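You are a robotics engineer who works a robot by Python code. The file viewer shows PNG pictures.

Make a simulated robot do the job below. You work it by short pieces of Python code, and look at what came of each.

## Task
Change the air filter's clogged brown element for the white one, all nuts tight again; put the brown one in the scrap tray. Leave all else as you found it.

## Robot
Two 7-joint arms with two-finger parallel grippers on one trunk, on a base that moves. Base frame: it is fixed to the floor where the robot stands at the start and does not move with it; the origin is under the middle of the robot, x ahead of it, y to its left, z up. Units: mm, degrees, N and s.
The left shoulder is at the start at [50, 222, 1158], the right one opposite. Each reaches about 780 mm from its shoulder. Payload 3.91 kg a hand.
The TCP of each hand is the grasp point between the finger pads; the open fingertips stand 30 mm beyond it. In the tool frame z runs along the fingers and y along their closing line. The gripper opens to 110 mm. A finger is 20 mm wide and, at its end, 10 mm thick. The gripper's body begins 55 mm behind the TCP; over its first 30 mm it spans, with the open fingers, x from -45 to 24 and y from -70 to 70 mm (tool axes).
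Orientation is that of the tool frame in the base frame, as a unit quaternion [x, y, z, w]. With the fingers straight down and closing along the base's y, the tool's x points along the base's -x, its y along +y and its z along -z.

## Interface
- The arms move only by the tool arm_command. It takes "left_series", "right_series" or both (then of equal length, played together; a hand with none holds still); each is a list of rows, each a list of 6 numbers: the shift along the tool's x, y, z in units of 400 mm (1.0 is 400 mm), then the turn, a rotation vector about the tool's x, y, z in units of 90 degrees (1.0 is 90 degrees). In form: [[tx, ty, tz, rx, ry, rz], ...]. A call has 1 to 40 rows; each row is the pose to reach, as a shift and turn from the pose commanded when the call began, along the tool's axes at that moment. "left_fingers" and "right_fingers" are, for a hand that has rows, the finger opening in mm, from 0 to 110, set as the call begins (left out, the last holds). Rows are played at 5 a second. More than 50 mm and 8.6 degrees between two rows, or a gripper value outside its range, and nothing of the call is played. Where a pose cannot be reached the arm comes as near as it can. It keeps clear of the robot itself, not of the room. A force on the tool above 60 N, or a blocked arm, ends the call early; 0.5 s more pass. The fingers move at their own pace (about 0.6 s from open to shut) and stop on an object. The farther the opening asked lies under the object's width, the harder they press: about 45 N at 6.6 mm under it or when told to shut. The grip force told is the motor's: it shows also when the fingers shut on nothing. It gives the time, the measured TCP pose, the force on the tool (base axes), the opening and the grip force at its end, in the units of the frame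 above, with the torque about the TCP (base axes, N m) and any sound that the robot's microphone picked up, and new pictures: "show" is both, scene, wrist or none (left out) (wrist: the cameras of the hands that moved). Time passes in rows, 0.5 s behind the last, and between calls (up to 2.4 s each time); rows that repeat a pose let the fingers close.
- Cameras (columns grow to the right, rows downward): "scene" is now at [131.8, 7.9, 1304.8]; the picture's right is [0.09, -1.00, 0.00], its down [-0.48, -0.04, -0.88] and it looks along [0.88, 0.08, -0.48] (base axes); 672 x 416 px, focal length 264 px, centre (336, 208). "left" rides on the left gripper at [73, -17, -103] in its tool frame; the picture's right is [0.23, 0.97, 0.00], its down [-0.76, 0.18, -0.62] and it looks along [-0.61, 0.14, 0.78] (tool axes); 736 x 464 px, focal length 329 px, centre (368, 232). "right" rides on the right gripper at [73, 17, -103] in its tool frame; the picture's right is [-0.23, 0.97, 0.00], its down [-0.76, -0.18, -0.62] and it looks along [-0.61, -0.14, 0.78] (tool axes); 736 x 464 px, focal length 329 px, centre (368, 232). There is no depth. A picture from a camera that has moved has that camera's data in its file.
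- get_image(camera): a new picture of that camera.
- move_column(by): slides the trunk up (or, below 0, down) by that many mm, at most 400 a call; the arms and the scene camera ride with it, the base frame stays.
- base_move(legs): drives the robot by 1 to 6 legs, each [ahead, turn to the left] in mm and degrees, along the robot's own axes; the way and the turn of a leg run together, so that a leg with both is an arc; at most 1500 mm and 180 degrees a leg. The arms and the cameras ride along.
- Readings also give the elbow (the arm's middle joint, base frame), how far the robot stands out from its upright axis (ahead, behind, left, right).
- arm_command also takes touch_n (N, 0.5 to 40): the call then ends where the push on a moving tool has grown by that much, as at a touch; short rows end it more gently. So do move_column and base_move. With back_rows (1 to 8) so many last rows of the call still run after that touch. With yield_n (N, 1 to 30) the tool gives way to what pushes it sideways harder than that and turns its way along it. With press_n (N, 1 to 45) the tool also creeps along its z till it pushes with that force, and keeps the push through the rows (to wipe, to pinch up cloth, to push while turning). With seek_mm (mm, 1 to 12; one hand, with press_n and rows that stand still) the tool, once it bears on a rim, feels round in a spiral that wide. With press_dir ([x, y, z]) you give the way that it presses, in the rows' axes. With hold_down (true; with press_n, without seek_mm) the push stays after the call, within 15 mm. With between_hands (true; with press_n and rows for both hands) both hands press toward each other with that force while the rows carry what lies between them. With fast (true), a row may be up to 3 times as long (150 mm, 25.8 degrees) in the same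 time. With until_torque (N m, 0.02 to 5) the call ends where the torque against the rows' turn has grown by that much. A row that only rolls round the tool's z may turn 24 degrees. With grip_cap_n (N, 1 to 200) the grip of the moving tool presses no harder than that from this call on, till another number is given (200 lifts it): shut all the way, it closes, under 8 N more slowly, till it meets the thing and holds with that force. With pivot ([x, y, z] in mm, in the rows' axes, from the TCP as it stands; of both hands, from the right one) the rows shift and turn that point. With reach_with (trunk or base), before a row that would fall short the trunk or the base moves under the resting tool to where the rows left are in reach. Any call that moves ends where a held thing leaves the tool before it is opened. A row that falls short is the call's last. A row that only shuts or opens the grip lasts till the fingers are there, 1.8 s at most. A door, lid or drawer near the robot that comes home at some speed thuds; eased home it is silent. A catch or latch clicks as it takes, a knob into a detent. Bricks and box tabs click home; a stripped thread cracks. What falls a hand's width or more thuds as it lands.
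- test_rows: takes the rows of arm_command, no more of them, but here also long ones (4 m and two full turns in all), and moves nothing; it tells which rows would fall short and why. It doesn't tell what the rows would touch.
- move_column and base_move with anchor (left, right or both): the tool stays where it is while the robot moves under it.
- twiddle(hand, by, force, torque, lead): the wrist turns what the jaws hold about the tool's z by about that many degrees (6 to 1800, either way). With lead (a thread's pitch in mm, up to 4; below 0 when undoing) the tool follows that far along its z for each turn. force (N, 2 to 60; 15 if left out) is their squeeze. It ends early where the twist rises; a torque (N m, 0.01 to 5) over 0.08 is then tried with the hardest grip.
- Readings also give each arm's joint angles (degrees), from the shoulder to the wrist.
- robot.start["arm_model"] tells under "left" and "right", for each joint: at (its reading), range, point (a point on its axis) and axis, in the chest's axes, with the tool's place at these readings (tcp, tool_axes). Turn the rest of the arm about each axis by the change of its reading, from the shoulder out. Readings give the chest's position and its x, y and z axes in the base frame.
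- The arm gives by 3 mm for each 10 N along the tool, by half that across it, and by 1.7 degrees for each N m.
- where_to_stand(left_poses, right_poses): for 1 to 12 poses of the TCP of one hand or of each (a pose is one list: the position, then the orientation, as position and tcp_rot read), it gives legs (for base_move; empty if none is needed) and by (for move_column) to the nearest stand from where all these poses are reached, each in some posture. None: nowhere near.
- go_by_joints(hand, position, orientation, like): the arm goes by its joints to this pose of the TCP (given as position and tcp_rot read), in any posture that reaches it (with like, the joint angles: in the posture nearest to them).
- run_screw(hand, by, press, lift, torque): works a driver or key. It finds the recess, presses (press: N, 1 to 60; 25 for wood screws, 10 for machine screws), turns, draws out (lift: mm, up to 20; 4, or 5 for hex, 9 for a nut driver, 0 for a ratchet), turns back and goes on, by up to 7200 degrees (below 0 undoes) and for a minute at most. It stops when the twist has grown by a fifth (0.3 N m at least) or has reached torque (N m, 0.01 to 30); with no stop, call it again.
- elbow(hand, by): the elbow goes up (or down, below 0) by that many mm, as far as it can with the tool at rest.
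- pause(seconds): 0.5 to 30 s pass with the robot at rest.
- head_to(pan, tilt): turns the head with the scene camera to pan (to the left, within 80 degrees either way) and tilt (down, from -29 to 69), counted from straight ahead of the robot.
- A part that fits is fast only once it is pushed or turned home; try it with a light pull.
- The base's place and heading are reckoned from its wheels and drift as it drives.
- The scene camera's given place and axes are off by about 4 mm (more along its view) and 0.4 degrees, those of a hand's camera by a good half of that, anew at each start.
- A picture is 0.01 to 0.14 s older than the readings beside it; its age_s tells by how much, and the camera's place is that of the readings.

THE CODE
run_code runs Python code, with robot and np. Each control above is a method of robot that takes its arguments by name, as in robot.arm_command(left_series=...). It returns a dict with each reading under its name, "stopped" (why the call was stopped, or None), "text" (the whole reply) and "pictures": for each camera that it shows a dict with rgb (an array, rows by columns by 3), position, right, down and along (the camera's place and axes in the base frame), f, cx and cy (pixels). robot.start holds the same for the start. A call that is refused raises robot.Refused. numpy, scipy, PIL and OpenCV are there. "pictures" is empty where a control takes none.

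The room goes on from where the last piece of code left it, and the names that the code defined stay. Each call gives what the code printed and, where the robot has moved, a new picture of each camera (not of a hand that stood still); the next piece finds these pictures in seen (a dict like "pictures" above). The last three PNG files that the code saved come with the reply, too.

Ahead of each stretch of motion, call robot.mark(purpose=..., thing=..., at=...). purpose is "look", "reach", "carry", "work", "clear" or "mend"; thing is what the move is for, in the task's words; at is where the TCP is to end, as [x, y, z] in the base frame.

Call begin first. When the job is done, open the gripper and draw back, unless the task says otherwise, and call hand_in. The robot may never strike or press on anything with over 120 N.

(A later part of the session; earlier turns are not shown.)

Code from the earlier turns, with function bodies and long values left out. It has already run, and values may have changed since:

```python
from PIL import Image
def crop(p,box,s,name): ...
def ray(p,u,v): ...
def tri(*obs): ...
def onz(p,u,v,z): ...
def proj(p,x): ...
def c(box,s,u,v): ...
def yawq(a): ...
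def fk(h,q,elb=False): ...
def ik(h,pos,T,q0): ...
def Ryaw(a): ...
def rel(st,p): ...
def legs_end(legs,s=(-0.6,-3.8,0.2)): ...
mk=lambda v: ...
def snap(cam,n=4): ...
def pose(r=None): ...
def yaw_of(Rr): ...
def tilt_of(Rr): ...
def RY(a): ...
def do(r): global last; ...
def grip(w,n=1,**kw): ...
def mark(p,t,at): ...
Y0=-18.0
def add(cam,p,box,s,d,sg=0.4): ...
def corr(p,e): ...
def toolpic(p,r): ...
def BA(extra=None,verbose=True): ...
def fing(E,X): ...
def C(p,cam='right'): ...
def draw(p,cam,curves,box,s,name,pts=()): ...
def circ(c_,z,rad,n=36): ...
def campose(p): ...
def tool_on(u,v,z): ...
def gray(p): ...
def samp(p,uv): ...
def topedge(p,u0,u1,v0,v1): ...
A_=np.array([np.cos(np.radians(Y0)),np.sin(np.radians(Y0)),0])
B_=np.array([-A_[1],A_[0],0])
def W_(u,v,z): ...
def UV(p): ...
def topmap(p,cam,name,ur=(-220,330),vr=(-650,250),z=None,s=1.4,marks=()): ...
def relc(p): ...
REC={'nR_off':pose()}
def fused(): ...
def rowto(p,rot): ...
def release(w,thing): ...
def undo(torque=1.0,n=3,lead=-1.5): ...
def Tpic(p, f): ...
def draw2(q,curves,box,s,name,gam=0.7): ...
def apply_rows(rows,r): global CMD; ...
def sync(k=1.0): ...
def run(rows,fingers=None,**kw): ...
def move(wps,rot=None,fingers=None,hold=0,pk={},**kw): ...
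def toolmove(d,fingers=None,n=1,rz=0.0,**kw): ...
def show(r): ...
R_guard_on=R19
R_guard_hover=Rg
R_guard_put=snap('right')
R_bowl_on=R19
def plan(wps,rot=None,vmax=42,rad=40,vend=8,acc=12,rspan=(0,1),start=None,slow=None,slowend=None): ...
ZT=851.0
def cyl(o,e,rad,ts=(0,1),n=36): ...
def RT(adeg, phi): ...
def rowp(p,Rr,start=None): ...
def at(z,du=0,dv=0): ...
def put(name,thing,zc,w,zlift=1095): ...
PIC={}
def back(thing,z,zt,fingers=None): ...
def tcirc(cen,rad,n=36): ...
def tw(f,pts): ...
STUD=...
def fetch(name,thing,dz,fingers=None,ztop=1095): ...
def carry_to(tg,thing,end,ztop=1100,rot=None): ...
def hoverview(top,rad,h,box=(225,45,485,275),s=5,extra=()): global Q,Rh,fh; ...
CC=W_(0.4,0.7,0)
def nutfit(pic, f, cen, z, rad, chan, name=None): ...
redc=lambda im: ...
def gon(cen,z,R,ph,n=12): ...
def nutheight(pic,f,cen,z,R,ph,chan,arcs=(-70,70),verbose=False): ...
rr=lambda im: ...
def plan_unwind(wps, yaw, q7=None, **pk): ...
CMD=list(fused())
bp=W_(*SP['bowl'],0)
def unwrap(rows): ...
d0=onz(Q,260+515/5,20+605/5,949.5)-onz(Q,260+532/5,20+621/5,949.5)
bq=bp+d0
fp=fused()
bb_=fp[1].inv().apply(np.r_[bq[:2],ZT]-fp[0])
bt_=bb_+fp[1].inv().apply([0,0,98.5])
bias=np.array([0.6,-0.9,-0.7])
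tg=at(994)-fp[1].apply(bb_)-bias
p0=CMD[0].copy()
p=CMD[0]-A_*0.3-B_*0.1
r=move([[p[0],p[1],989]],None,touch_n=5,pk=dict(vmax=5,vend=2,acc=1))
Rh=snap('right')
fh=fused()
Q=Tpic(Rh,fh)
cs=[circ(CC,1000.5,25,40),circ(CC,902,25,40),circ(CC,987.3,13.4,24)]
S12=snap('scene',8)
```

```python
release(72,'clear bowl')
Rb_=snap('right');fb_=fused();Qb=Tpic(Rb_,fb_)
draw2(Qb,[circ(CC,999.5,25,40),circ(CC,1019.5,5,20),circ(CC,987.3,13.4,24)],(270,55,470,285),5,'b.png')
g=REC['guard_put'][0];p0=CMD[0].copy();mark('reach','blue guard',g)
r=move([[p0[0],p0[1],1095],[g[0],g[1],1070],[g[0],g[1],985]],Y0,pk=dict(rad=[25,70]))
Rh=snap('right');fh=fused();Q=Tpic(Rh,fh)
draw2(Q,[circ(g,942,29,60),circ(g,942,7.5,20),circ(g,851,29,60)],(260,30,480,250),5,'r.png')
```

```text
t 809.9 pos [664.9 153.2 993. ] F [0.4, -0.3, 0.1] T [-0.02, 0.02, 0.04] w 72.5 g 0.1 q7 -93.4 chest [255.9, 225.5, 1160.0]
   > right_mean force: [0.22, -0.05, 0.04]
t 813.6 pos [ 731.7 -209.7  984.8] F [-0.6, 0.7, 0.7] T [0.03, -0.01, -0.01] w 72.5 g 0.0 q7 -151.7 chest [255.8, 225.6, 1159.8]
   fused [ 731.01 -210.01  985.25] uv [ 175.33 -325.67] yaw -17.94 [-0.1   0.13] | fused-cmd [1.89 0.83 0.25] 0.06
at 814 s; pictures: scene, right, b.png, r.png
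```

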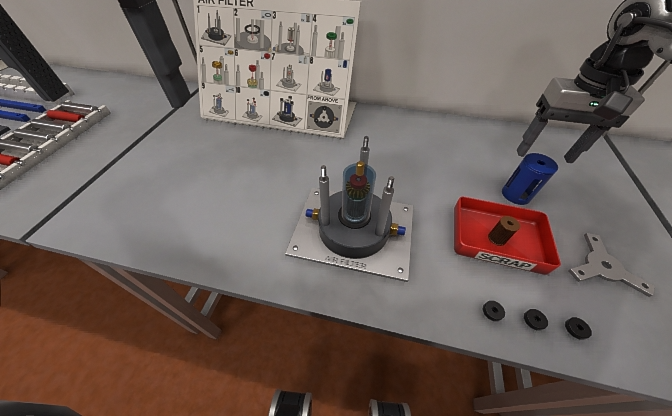

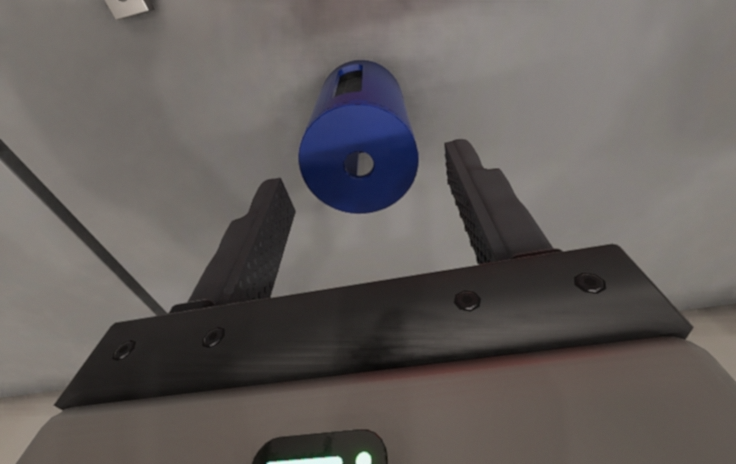

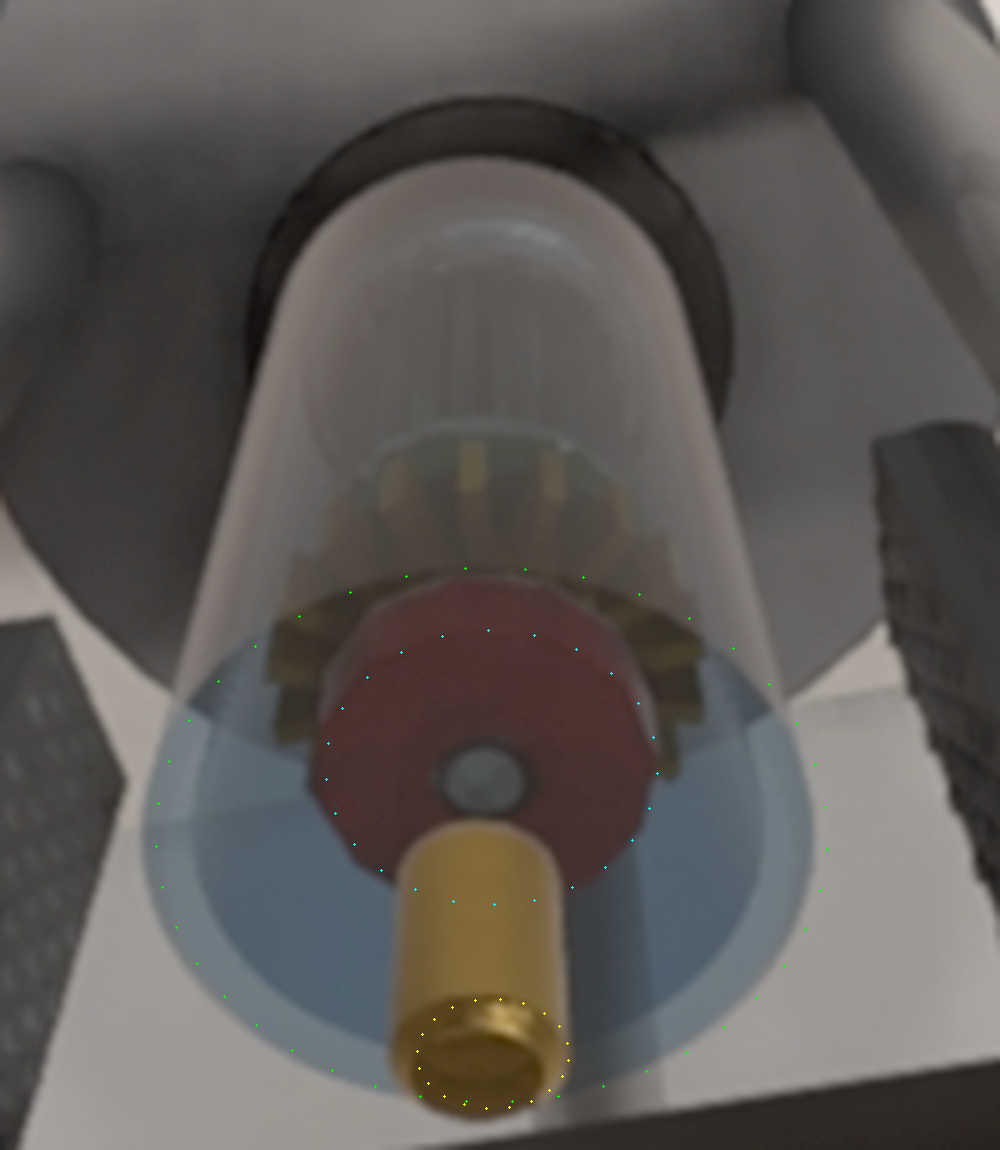

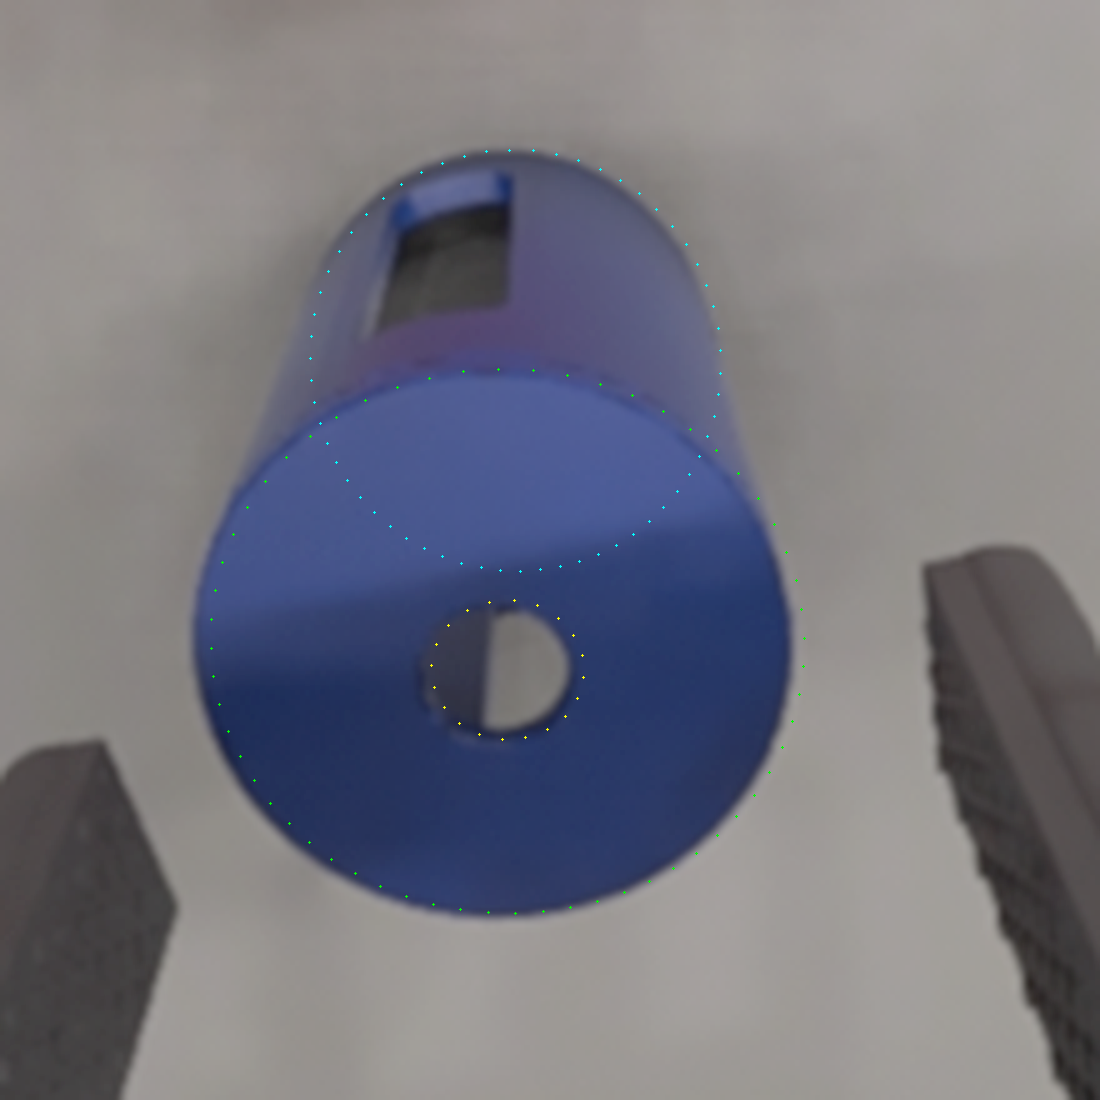

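```python
import inspect
print(CMD, fused())
print({k:(np.round(v[0],1), round(yaw_of(v[1]),1)) if isinstance(v,(list,tuple)) and len(v)==2 else type(v) for k,v in REC.items()})
print(list(PIC.keys()))
```

```text
[array([ 729.12, -210.84,  985.  ]), Rotation.from_matrix(array([[-0.95,  0.31, -0.  ],
                            [ 0.31,  0.95,  0.  ],
                            [ 0.  , -0.  , -1.  ]]))] (array([ 731.01, -210.01,  985.25]), Rotation.from_matrix(array([[-0.95,  0.31, -0.  ],
                            [ 0.31,  0.95,  0.  ],
                            [ 0.  ,  0.  , -1.  ]])))
{'nR_off': (array([ 626.1,  118.2, 1056.5]), np.float64(42.6)), 'nR_put': (array([491. , -42.6, 884.9]), np.float64(-17.8)), 'nL_off': (array([ 654.9,  208.8, 1057.6]), np.float64(42.2)), 'nL_put': (array([473.6, -99.6, 885.6]), np.float64(-17.9)), 'nB_off': (array([ 717.9,  137. , 1055.5]), np.float64(22.0)), 'nB_put': (array([ 454.9, -155.6,  884. ]), np.float64(-17.8)), 'plate_on': (array([ 673.8,  152.9, 1037.7]), np.float64(-17.8)), 'plate_hover': (array([ 675.8,  152.2, 1062.8]), np.float64(-17.7)), 'plate_put': (array([ 558.7, -280.8,  883.8]), np.float64(-18.2)), 'plate_rel': (array([ 558.7, -280.8,  883.8]), np.float64(-18.2)), 'guard_on': (array([ 665.8,  156.4, 1002.6]), np.float64(-18.4)), 'guard_hover': (array([ 666.9,  157.5, 1130.1]), np.float64(-18.4)), 'guard_put': (array([ 729.1, -210.8,  940.1]), np.float64(-18.4)), 'guard_rel': (array([ 729.1, -211. ,  940. ]), np.float64(-18.4)), 'bowl_on': (array([665. , 154.6, 995.9]), np.float64(-18.0)), 'bowl_25': (array([ 666.8,  154.8, 1022.6]), np.float64(-18.1)), 'red_on': (array([ 666.7,  152.8, 1006.5]), np.float64(-18.2)), 'red_off': (array([ 665.3,  154.7, 1015.7]), np.float64(32.5)), 'red_put': (array([ 501. , -182.3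,  882.8]), np.float64(-17.5)), 'red_rel': (array([ 500.9, -182.4,  882.7]), np.float64(-17.5)), 'yellow_on': (array([664.3, 154.2, 996.6]), np.float64(-18.0)), 'yellow_hover': (array([ 665.8,  154.3, 1023.3]), np.float64(-18.0)), 'yellow_put': (array([ 520.3, -121.7,  882. ]), np.float64(-18.0)), 'yellow_rel': (array([ 518.7, -119.9,  882.3]), np.float64(-18.0)), 'green_on': (array([665.9, 152.8, 987.9]), np.float64(-18.0)), 'green_hover': (array([ 666.2,  152.3, 1023.9]), np.float64(-18.0)), 'green_put': (array([538.5, -59.3, 882.9]), np.float64(-18.0)), 'green_rel': (array([538.5, -59.2, 882.9]), np.float64(-18.0)), 'brown_on': (array([667.2, 154. , 978.7]), np.float64(-18.0)), 'brown_hover': (array([ 668. ,  154.3, 1066.6]), np.float64(-18.0)), 'white_pick': (array([539.4,  28.3, 923.4]), np.float64(-18.0))}
['red_put', 'red_rel', 'yellow_on', 'yellow_hover', 'yellow_put', 'yellow_rel', 'green_on', 'green_hover', 'green_put', 'green_rel', 'brown_on', 'brown_hover', 'white_pick', 'green_pick', 'yellow_pick', 'red_pick', 'bowl_pick']
at 814 s; pictures: none, as the robot has not moved
```

```python
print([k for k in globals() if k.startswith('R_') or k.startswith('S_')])
Rh=snap('right');fh=fused();Q=Tpic(Rh,fh)
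g=REC['guard_put'][0]
c=g-1.4*B_
draw2(Q,[circ(c,942,29,40),circ(c,851,29,40),circ(c,942,7.5,16)],(168,20,568,340),3,'r.png')
S=snap('scene')
Image.fromarray(np.asarray(S['rgb']).astype(np.uint8)).resize((1344,832),Image.LANCZOS).save('s.png')
print(fh[0],yaw_of(fh[1]),tilt_of(fh[1]))
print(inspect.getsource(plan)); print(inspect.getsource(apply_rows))
```

```text
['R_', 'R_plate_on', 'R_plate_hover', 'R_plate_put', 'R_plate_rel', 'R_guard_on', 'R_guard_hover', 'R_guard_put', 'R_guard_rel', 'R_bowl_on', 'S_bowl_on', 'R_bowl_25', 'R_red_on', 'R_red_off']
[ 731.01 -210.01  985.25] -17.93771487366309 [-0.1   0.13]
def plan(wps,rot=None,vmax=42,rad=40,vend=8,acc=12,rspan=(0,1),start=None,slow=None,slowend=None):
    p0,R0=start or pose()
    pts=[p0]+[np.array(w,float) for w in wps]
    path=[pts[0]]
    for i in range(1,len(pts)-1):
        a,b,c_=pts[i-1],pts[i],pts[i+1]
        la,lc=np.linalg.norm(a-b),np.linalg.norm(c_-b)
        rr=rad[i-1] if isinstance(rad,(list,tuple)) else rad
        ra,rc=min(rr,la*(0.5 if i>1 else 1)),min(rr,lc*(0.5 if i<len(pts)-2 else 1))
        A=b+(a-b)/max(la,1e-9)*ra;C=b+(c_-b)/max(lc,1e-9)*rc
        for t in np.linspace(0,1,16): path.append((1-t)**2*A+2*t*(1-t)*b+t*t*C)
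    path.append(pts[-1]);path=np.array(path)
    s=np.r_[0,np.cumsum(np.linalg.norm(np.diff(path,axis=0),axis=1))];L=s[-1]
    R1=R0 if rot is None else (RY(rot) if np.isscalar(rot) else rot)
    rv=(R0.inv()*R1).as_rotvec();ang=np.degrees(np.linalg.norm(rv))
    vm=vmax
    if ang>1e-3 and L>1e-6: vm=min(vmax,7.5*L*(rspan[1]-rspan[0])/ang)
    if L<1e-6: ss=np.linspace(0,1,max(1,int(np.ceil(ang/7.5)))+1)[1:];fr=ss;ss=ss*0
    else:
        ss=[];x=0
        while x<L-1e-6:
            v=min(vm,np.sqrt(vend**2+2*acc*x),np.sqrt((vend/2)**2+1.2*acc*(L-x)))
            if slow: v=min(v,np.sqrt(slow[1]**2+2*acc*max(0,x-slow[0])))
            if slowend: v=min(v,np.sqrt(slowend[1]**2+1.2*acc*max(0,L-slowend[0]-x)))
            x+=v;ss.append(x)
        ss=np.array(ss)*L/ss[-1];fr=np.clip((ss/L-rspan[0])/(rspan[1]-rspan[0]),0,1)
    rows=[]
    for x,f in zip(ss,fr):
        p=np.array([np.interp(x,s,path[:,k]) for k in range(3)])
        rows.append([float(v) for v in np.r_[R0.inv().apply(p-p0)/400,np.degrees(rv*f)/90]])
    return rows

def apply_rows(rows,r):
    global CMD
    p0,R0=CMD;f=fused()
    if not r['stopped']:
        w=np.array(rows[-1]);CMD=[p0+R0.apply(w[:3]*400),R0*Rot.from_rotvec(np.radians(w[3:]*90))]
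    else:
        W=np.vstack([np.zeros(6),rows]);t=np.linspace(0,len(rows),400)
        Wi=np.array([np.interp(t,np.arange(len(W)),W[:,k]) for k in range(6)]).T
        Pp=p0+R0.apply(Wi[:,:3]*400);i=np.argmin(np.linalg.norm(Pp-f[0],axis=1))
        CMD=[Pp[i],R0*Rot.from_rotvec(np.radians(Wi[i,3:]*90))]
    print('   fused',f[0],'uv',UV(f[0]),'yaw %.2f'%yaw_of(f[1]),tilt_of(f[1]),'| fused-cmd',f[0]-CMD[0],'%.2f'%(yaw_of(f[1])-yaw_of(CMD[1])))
at 814 s; pictures: r.png, s.png
```

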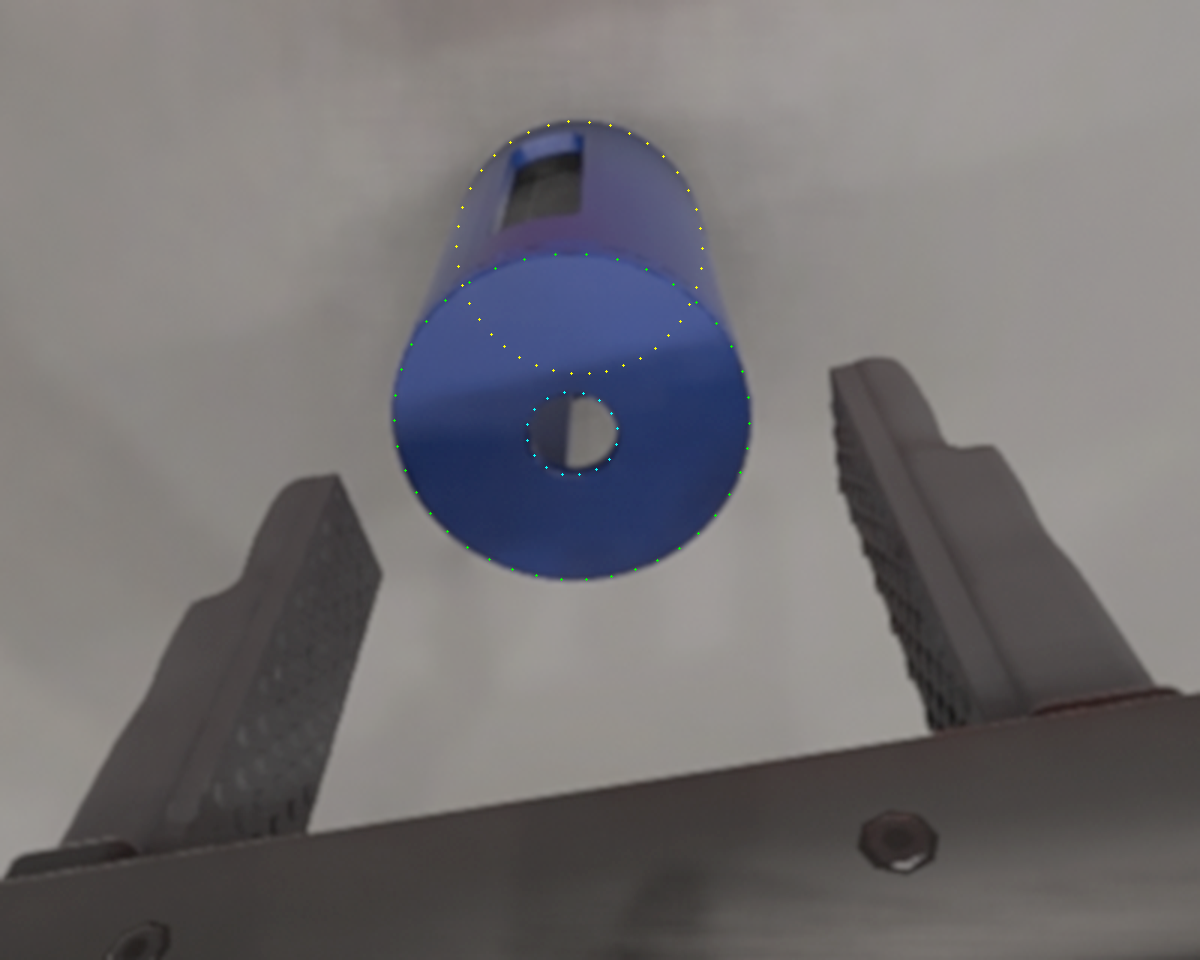

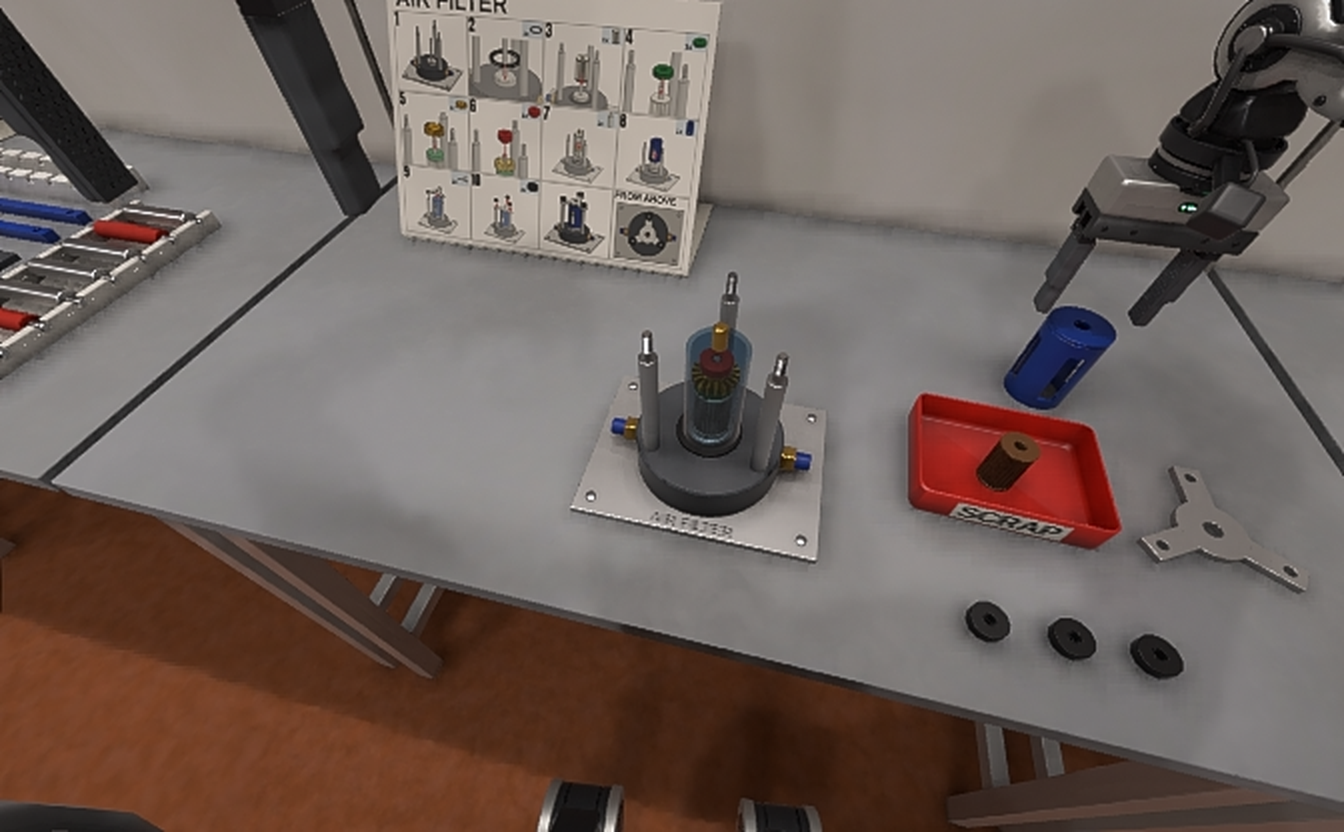

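```python
gc=c.copy();gc[2]=940.1
mark('reach','blue guard',gc)
r=move([gc-np.array([0.9,-0.4,-0.5])],Y0,pk=dict(vmax=20,slowend=(6,6)))
Rh=snap('right');fh=fused();Q=Tpic(Rh,fh)
draw2(Q,[circ(gc,942,29,40),tw(fh,tcirc(fh[0][2]-942,29)),circ(gc,942,7.5,16)],(168,100,568,420),3,'r.png')
print(UV(fh[0])-UV(gc))
```

```text
t 814.8 pos [ 730.7 -210.9  939.5] F [1.0, -0.3, 0.4] T [-0.03, 0.0, -0.03] w 72.5 g 0.1 q7 -151.9 chest [255.9, 223.8, 1160.6]
   fused [ 729.65 -211.15  940.66] uv [ 174.38 -327.17] yaw -18.03 [-0.07  0.14] | fused-cmd [1.86 0.62 0.06] -0.03
[0.6  1.27]
at 815 s; pictures: scene, right, r.png
```

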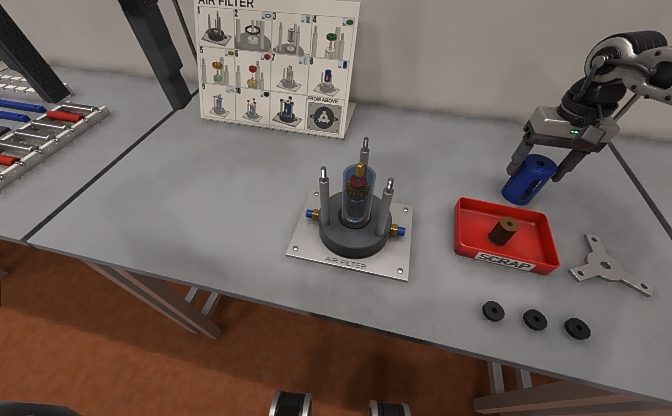

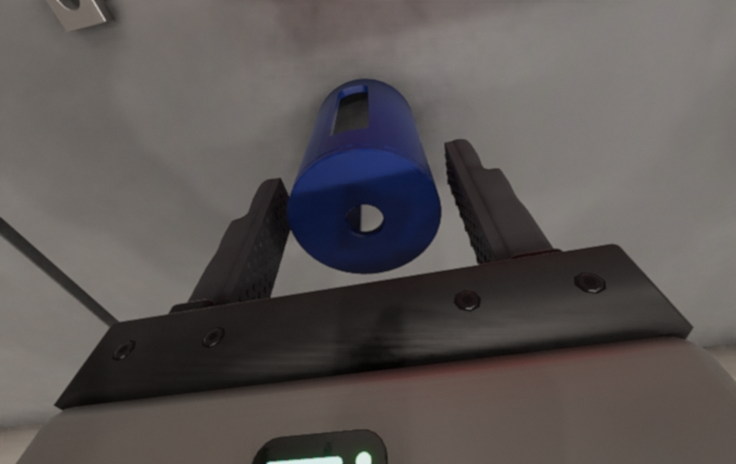

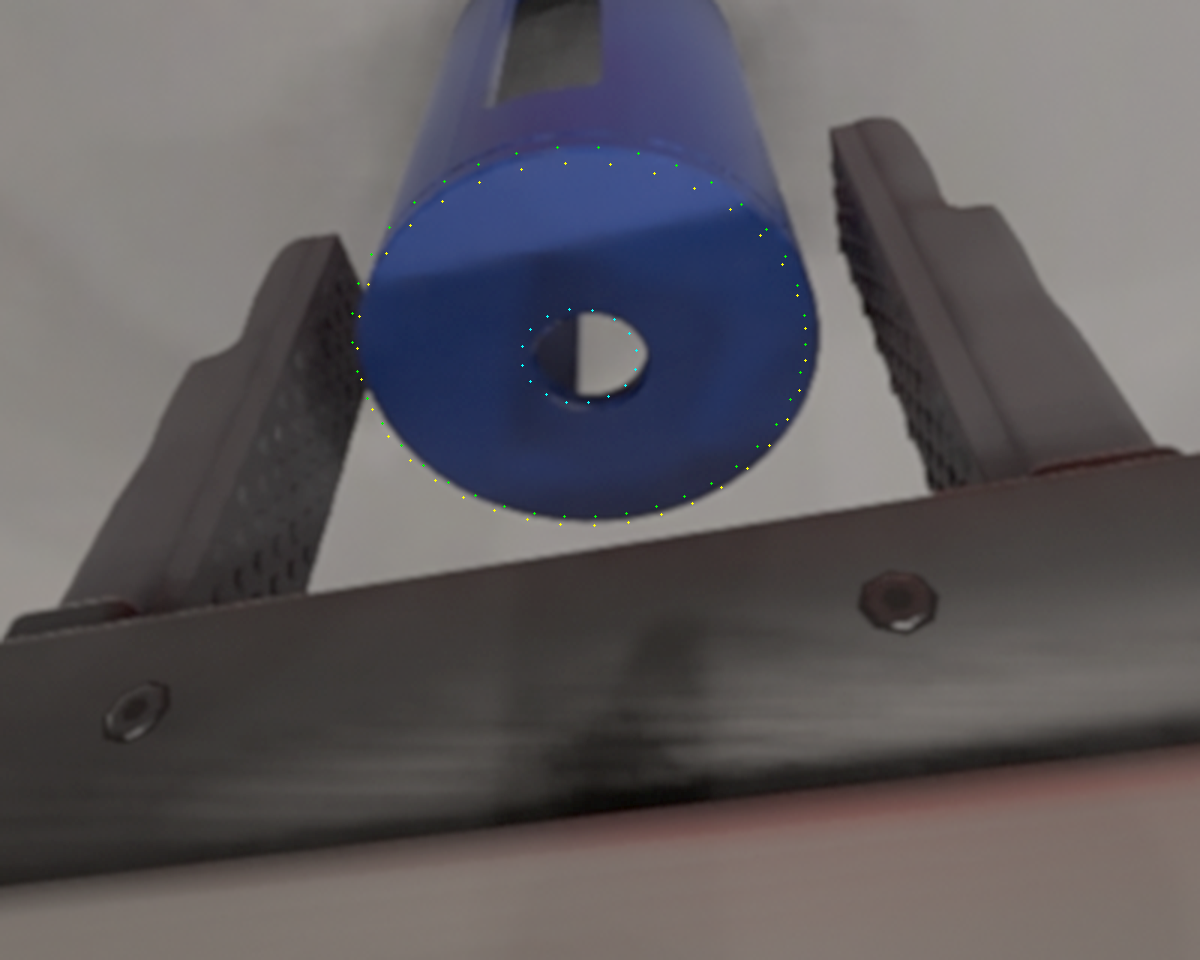

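```python
r=grip(40)
Rh=snap('right');fh=fused();Q=Tpic(Rh,fh)
draw2(Q,[tw(fh,tcirc(fh[0][2]-942,29)),tw(fh,tcirc(fh[0][2]-942,7.5,16)),tw(fh,tcirc(fh[0][2]-851,29))],(168,40,568,360),3,'r.png')
PIC['guard_pick']=Rh;REC['guard_pick']=fh
a=np.asarray(R_guard_put['rgb']).astype(np.uint8);b=np.asarray(Rh['rgb']).astype(np.uint8)
Image.fromarray(np.hstack([a[40:320,240:500],b[40:320,240:500]])).resize((1300,700),Image.LANCZOS).save('cmp.png')
```

```text
t 815.4 pos [ 730.7 -210.7  939.6] F [0.0, -0.8, 0.4] T [0.01, -0.01, 0.02] w 58.4 g 45.0 q7 -151.9 chest [255.9, 223.9, 1160.6]
   > right_mean force: [0.12, -0.11, 0.08]
at 815 s; pictures: scene, right, r.png, cmp.png
```

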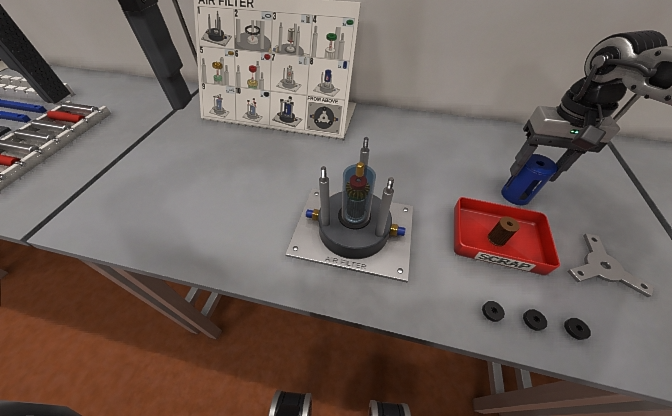

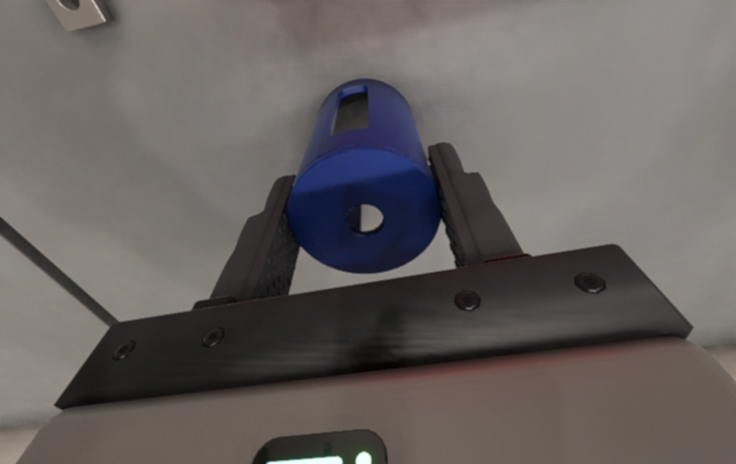

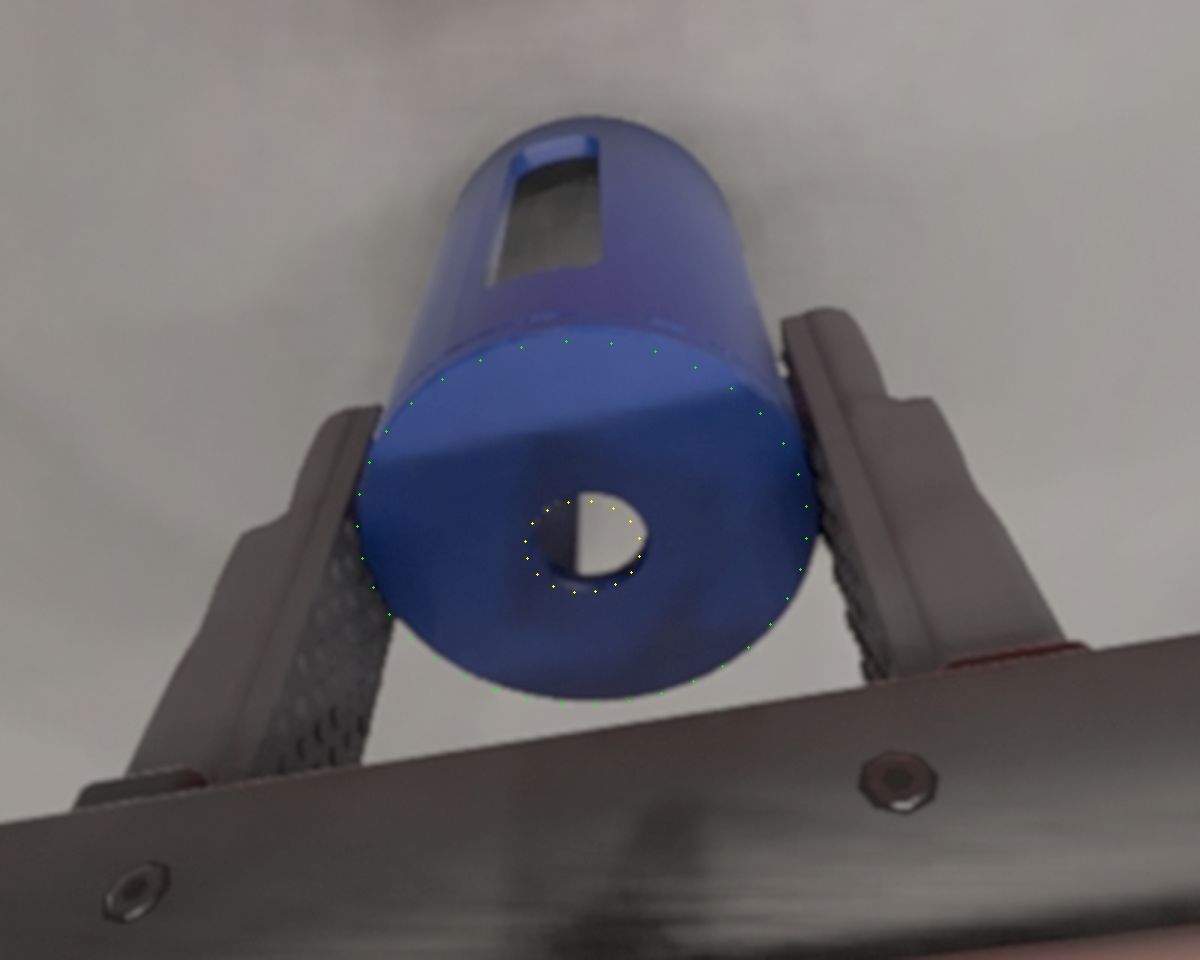

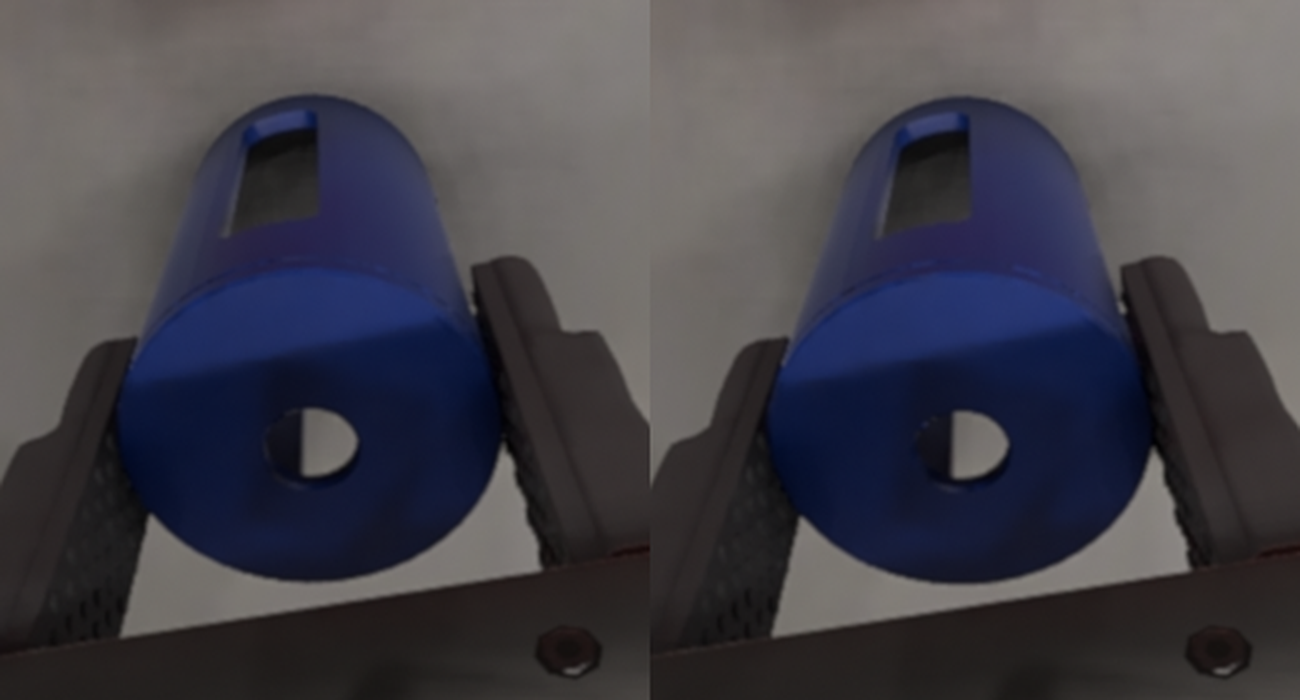

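```python
p0=CMD[0].copy();tg=at(1122,0,-0.4)
print(tg)
mark('carry','blue guard',at(1002.7,0,-0.4))
wps=[[p0[0],p0[1],1148],[tg[0],tg[1],1148],tg]
rows=plan(wps,Y0,start=tuple(CMD),vmax=30,acc=7,rad=[150,22],slow=(5,7),slowend=(12,5))
print(len(rows));t=robot.test_rows(right_series=rows);print(t['text'][:300])
P=np.array([CMD[0]+CMD[1].apply(np.array(w[:3])*400) for w in rows]);print(np.round(np.c_[[UV(p) for p in P],P[:,2]],0))
```

```text
[ 665.37  154.06 1122.  ]
24
every row is in reach
[[ 173. -328.  948.]
 [ 173. -328.  956.]
 [ 173. -328.  970.]
 [ 173. -328.  990.]
 [ 173. -328. 1016.]
 [ 171. -324. 1046.]
 [ 166. -316. 1075.]
 [ 159. -303. 1100.]
 [ 149. -284. 1121.]
 [ 137. -261. 1136.]
 [ 124. -235. 1144.]
 [ 110. -209. 1147.]
 [  96. -182. 1148.]
 [  82. -156. 1148.]
 [  68. -129. 1148.]
 [  54. -103. 1148.]
 [  40.  -76. 1148.]
 [  27.  -51. 1148.]
 [  16.  -30. 1148.]
 [   8.  -13. 1147.]
 [   2.   -3. 1140.]
 [   1.   -0. 1132.]
 [   0.    0. 1127.]
 [   0.    0. 1122.]]
at 815 s; pictures: scene
```

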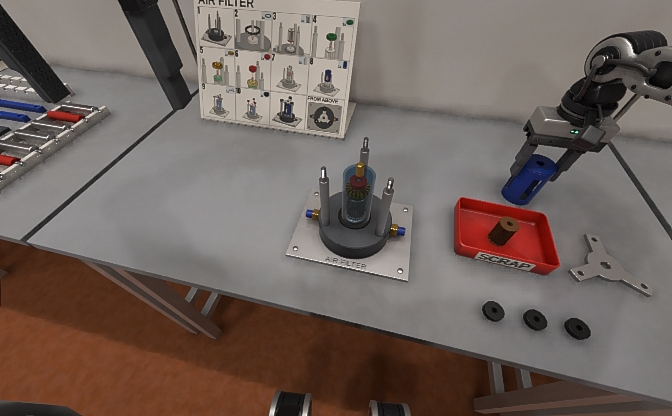

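```python
r=run(rows);assert not r['stopped']
Rh=snap('right');fh=fused();Q=Tpic(Rh,fh)
draw2(Q,[tw(fh,tcirc(-3.3,29)),tw(fh,tcirc(89.6,29)),circ(CC,1020,6,16)]+[circ(v,1028.7,3.3,14) for v in STUD.values()],(218,10,518,290),4,'r.png')
Qo=Tpic(R_guard_hover,REC['guard_hover']);fo=REC['guard_hover']
draw2(Qo,[tw(fo,tcirc(-3.3,29)),tw(fo,tcirc(89.6,29)),circ(CC,1020,6,16)]+[circ(v,1028.7,3.3,14) for v in STUD.values()],(218,10,518,290),4,'ro.png')
S=snap('scene');crop(S,(300,70,420,280),5,'s.png')
```

```text
t 820.6 pos [ 667.7  152.8 1120.5] F [0.9, 0.6, -0.9] T [-0.02, -0.04, 0.0] w 58.5 g 44.9 q7 -97.8 chest [256.9, 224.5, 1160.2]
   fused [ 667.07  152.69 1121.22] uv [ 2.44 -0.48] yaw -18.00 [-0.06  0.07] | fused-cmd [ 1.7  -1.38 -0.78] -0.00
at 821 s; pictures: scene, right, r.png, ro.png, s.png
```

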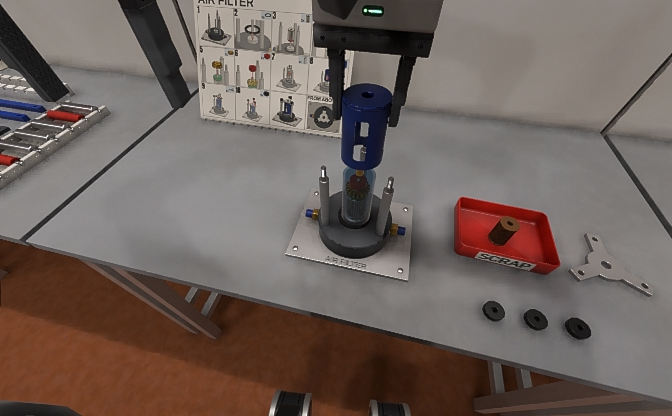

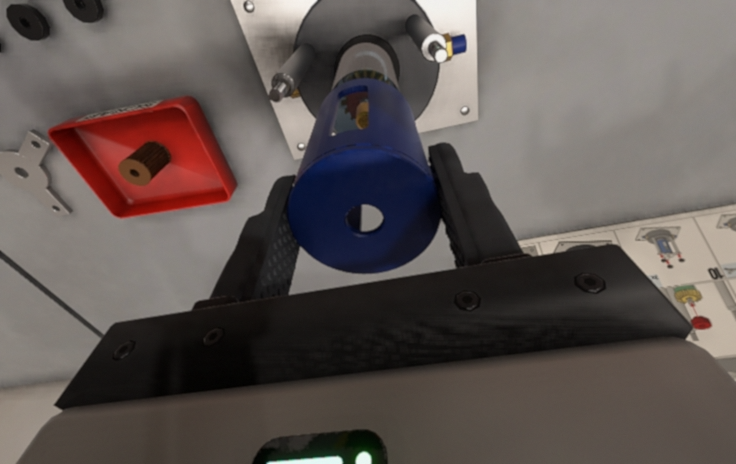

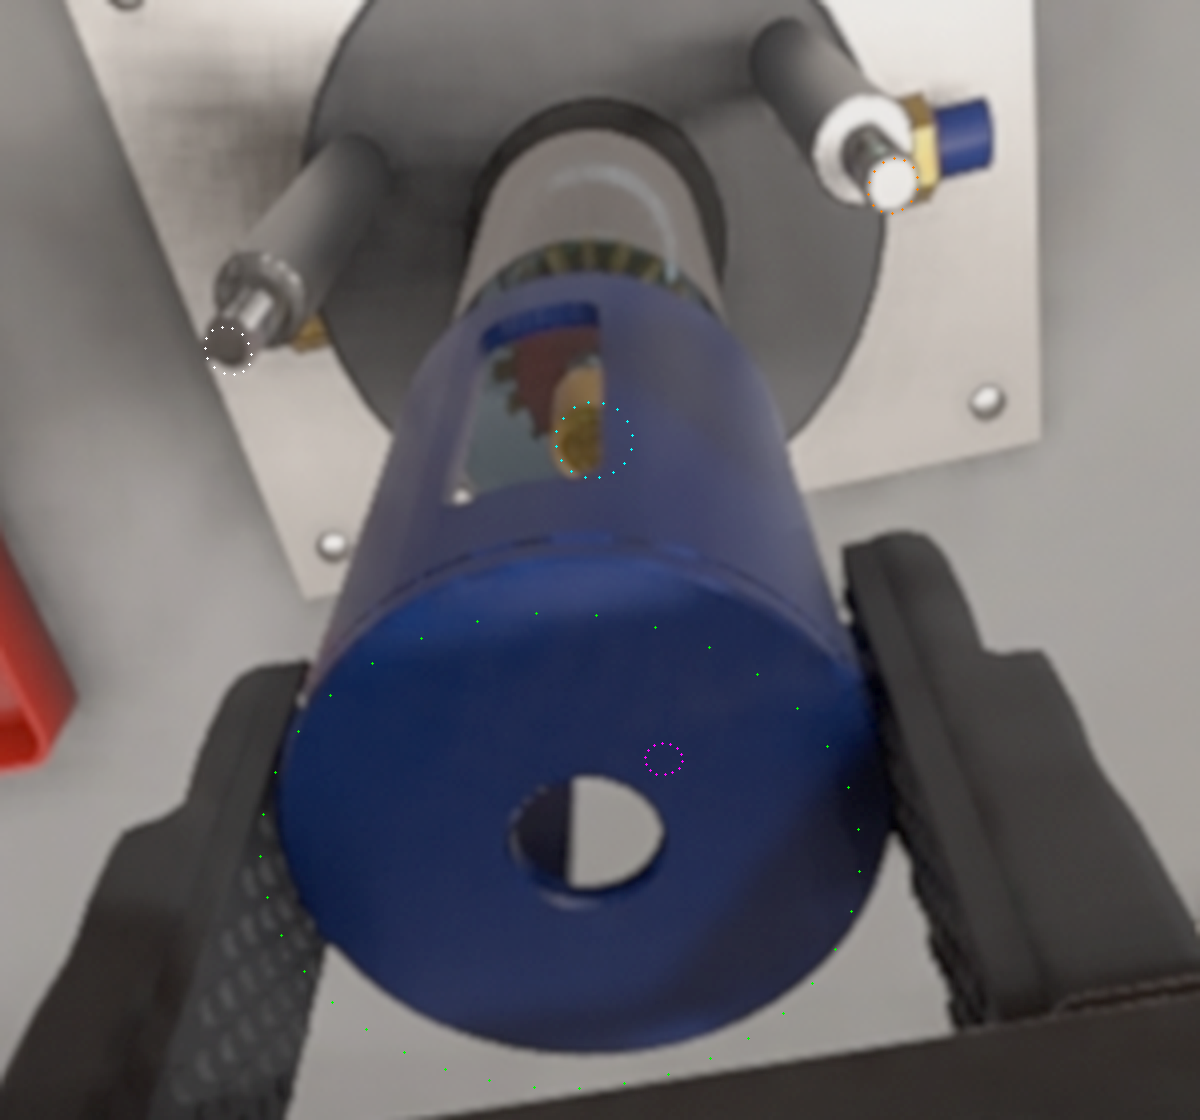

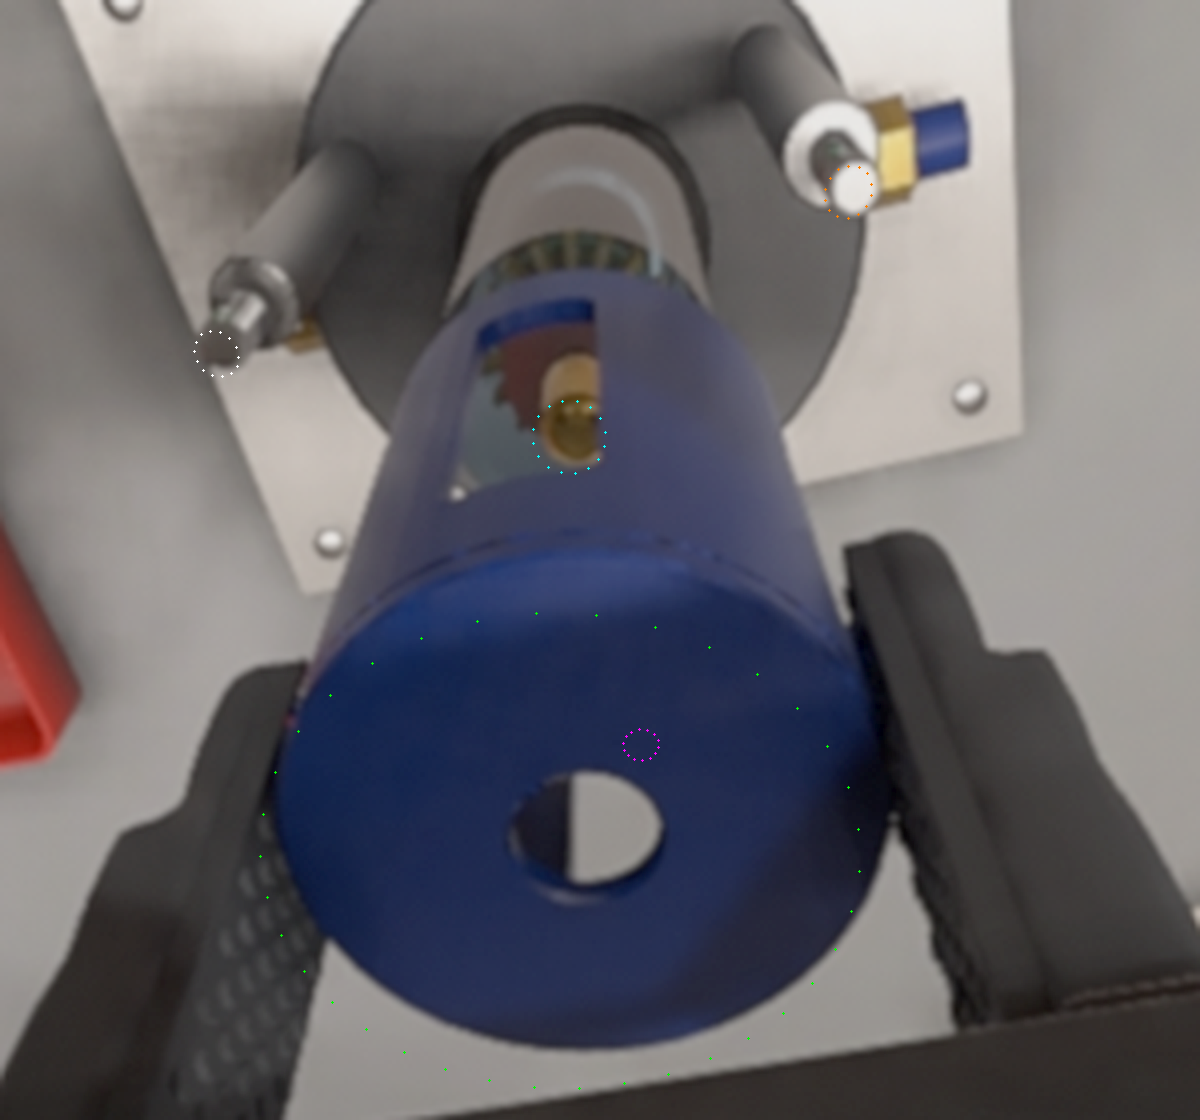

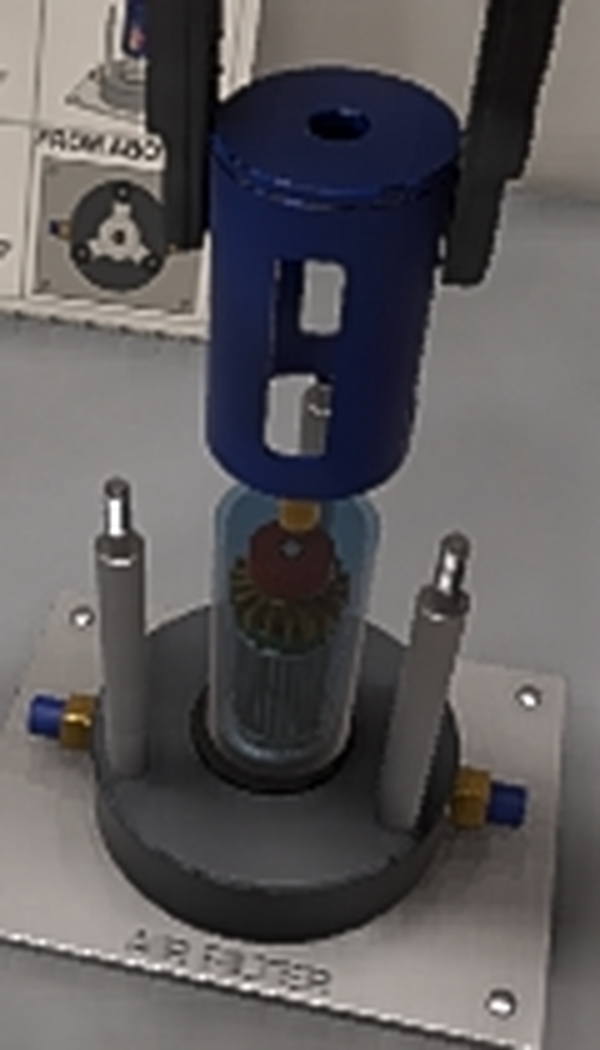

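```python
tgc=CMD[0]+A_*(-1.5)+B_*(0.3) if len(A_)==3 else None
print(tgc)
e=tgc.copy();e[2]=1001.5
w1=tgc.copy();w1[2]=1108
r=move([w1,e],None,pk=dict(vmax=12,rad=5,slowend=(25,5)),touch_n=5)
Rh=snap('right');fh=fused();Q=Tpic(Rh,fh)
a=np.asarray(R_guard_on['rgb']).astype(np.uint8);b=np.asarray(Rh['rgb']).astype(np.uint8)
Image.fromarray(np.hstack([a[20:320,220:520],b[20:320,220:520]])).resize((1500,750),Image.LANCZOS).save('cmp.png')
S=snap('scene');crop(S,(300,110,420,280),5,'s.png')
```

```text
[ 664.04  154.81 1122.  ]
t 825.8 pos [ 666.   154.1 1002.6] F [0.4, -0.8, 2.2] T [0.0, 0.01, 0.03] w 58.5 g 44.8 q7 -93.7 chest [256.1, 224.1, 1160.4]
   fused [ 665.57  153.52 1002.12] uv [ 0.76 -0.15] yaw -18.02 [-0.03  0.12] | fused-cmd [ 1.53 -1.29  0.62] -0.02
at 826 s; pictures: scene, right, cmp.png, s.png
```

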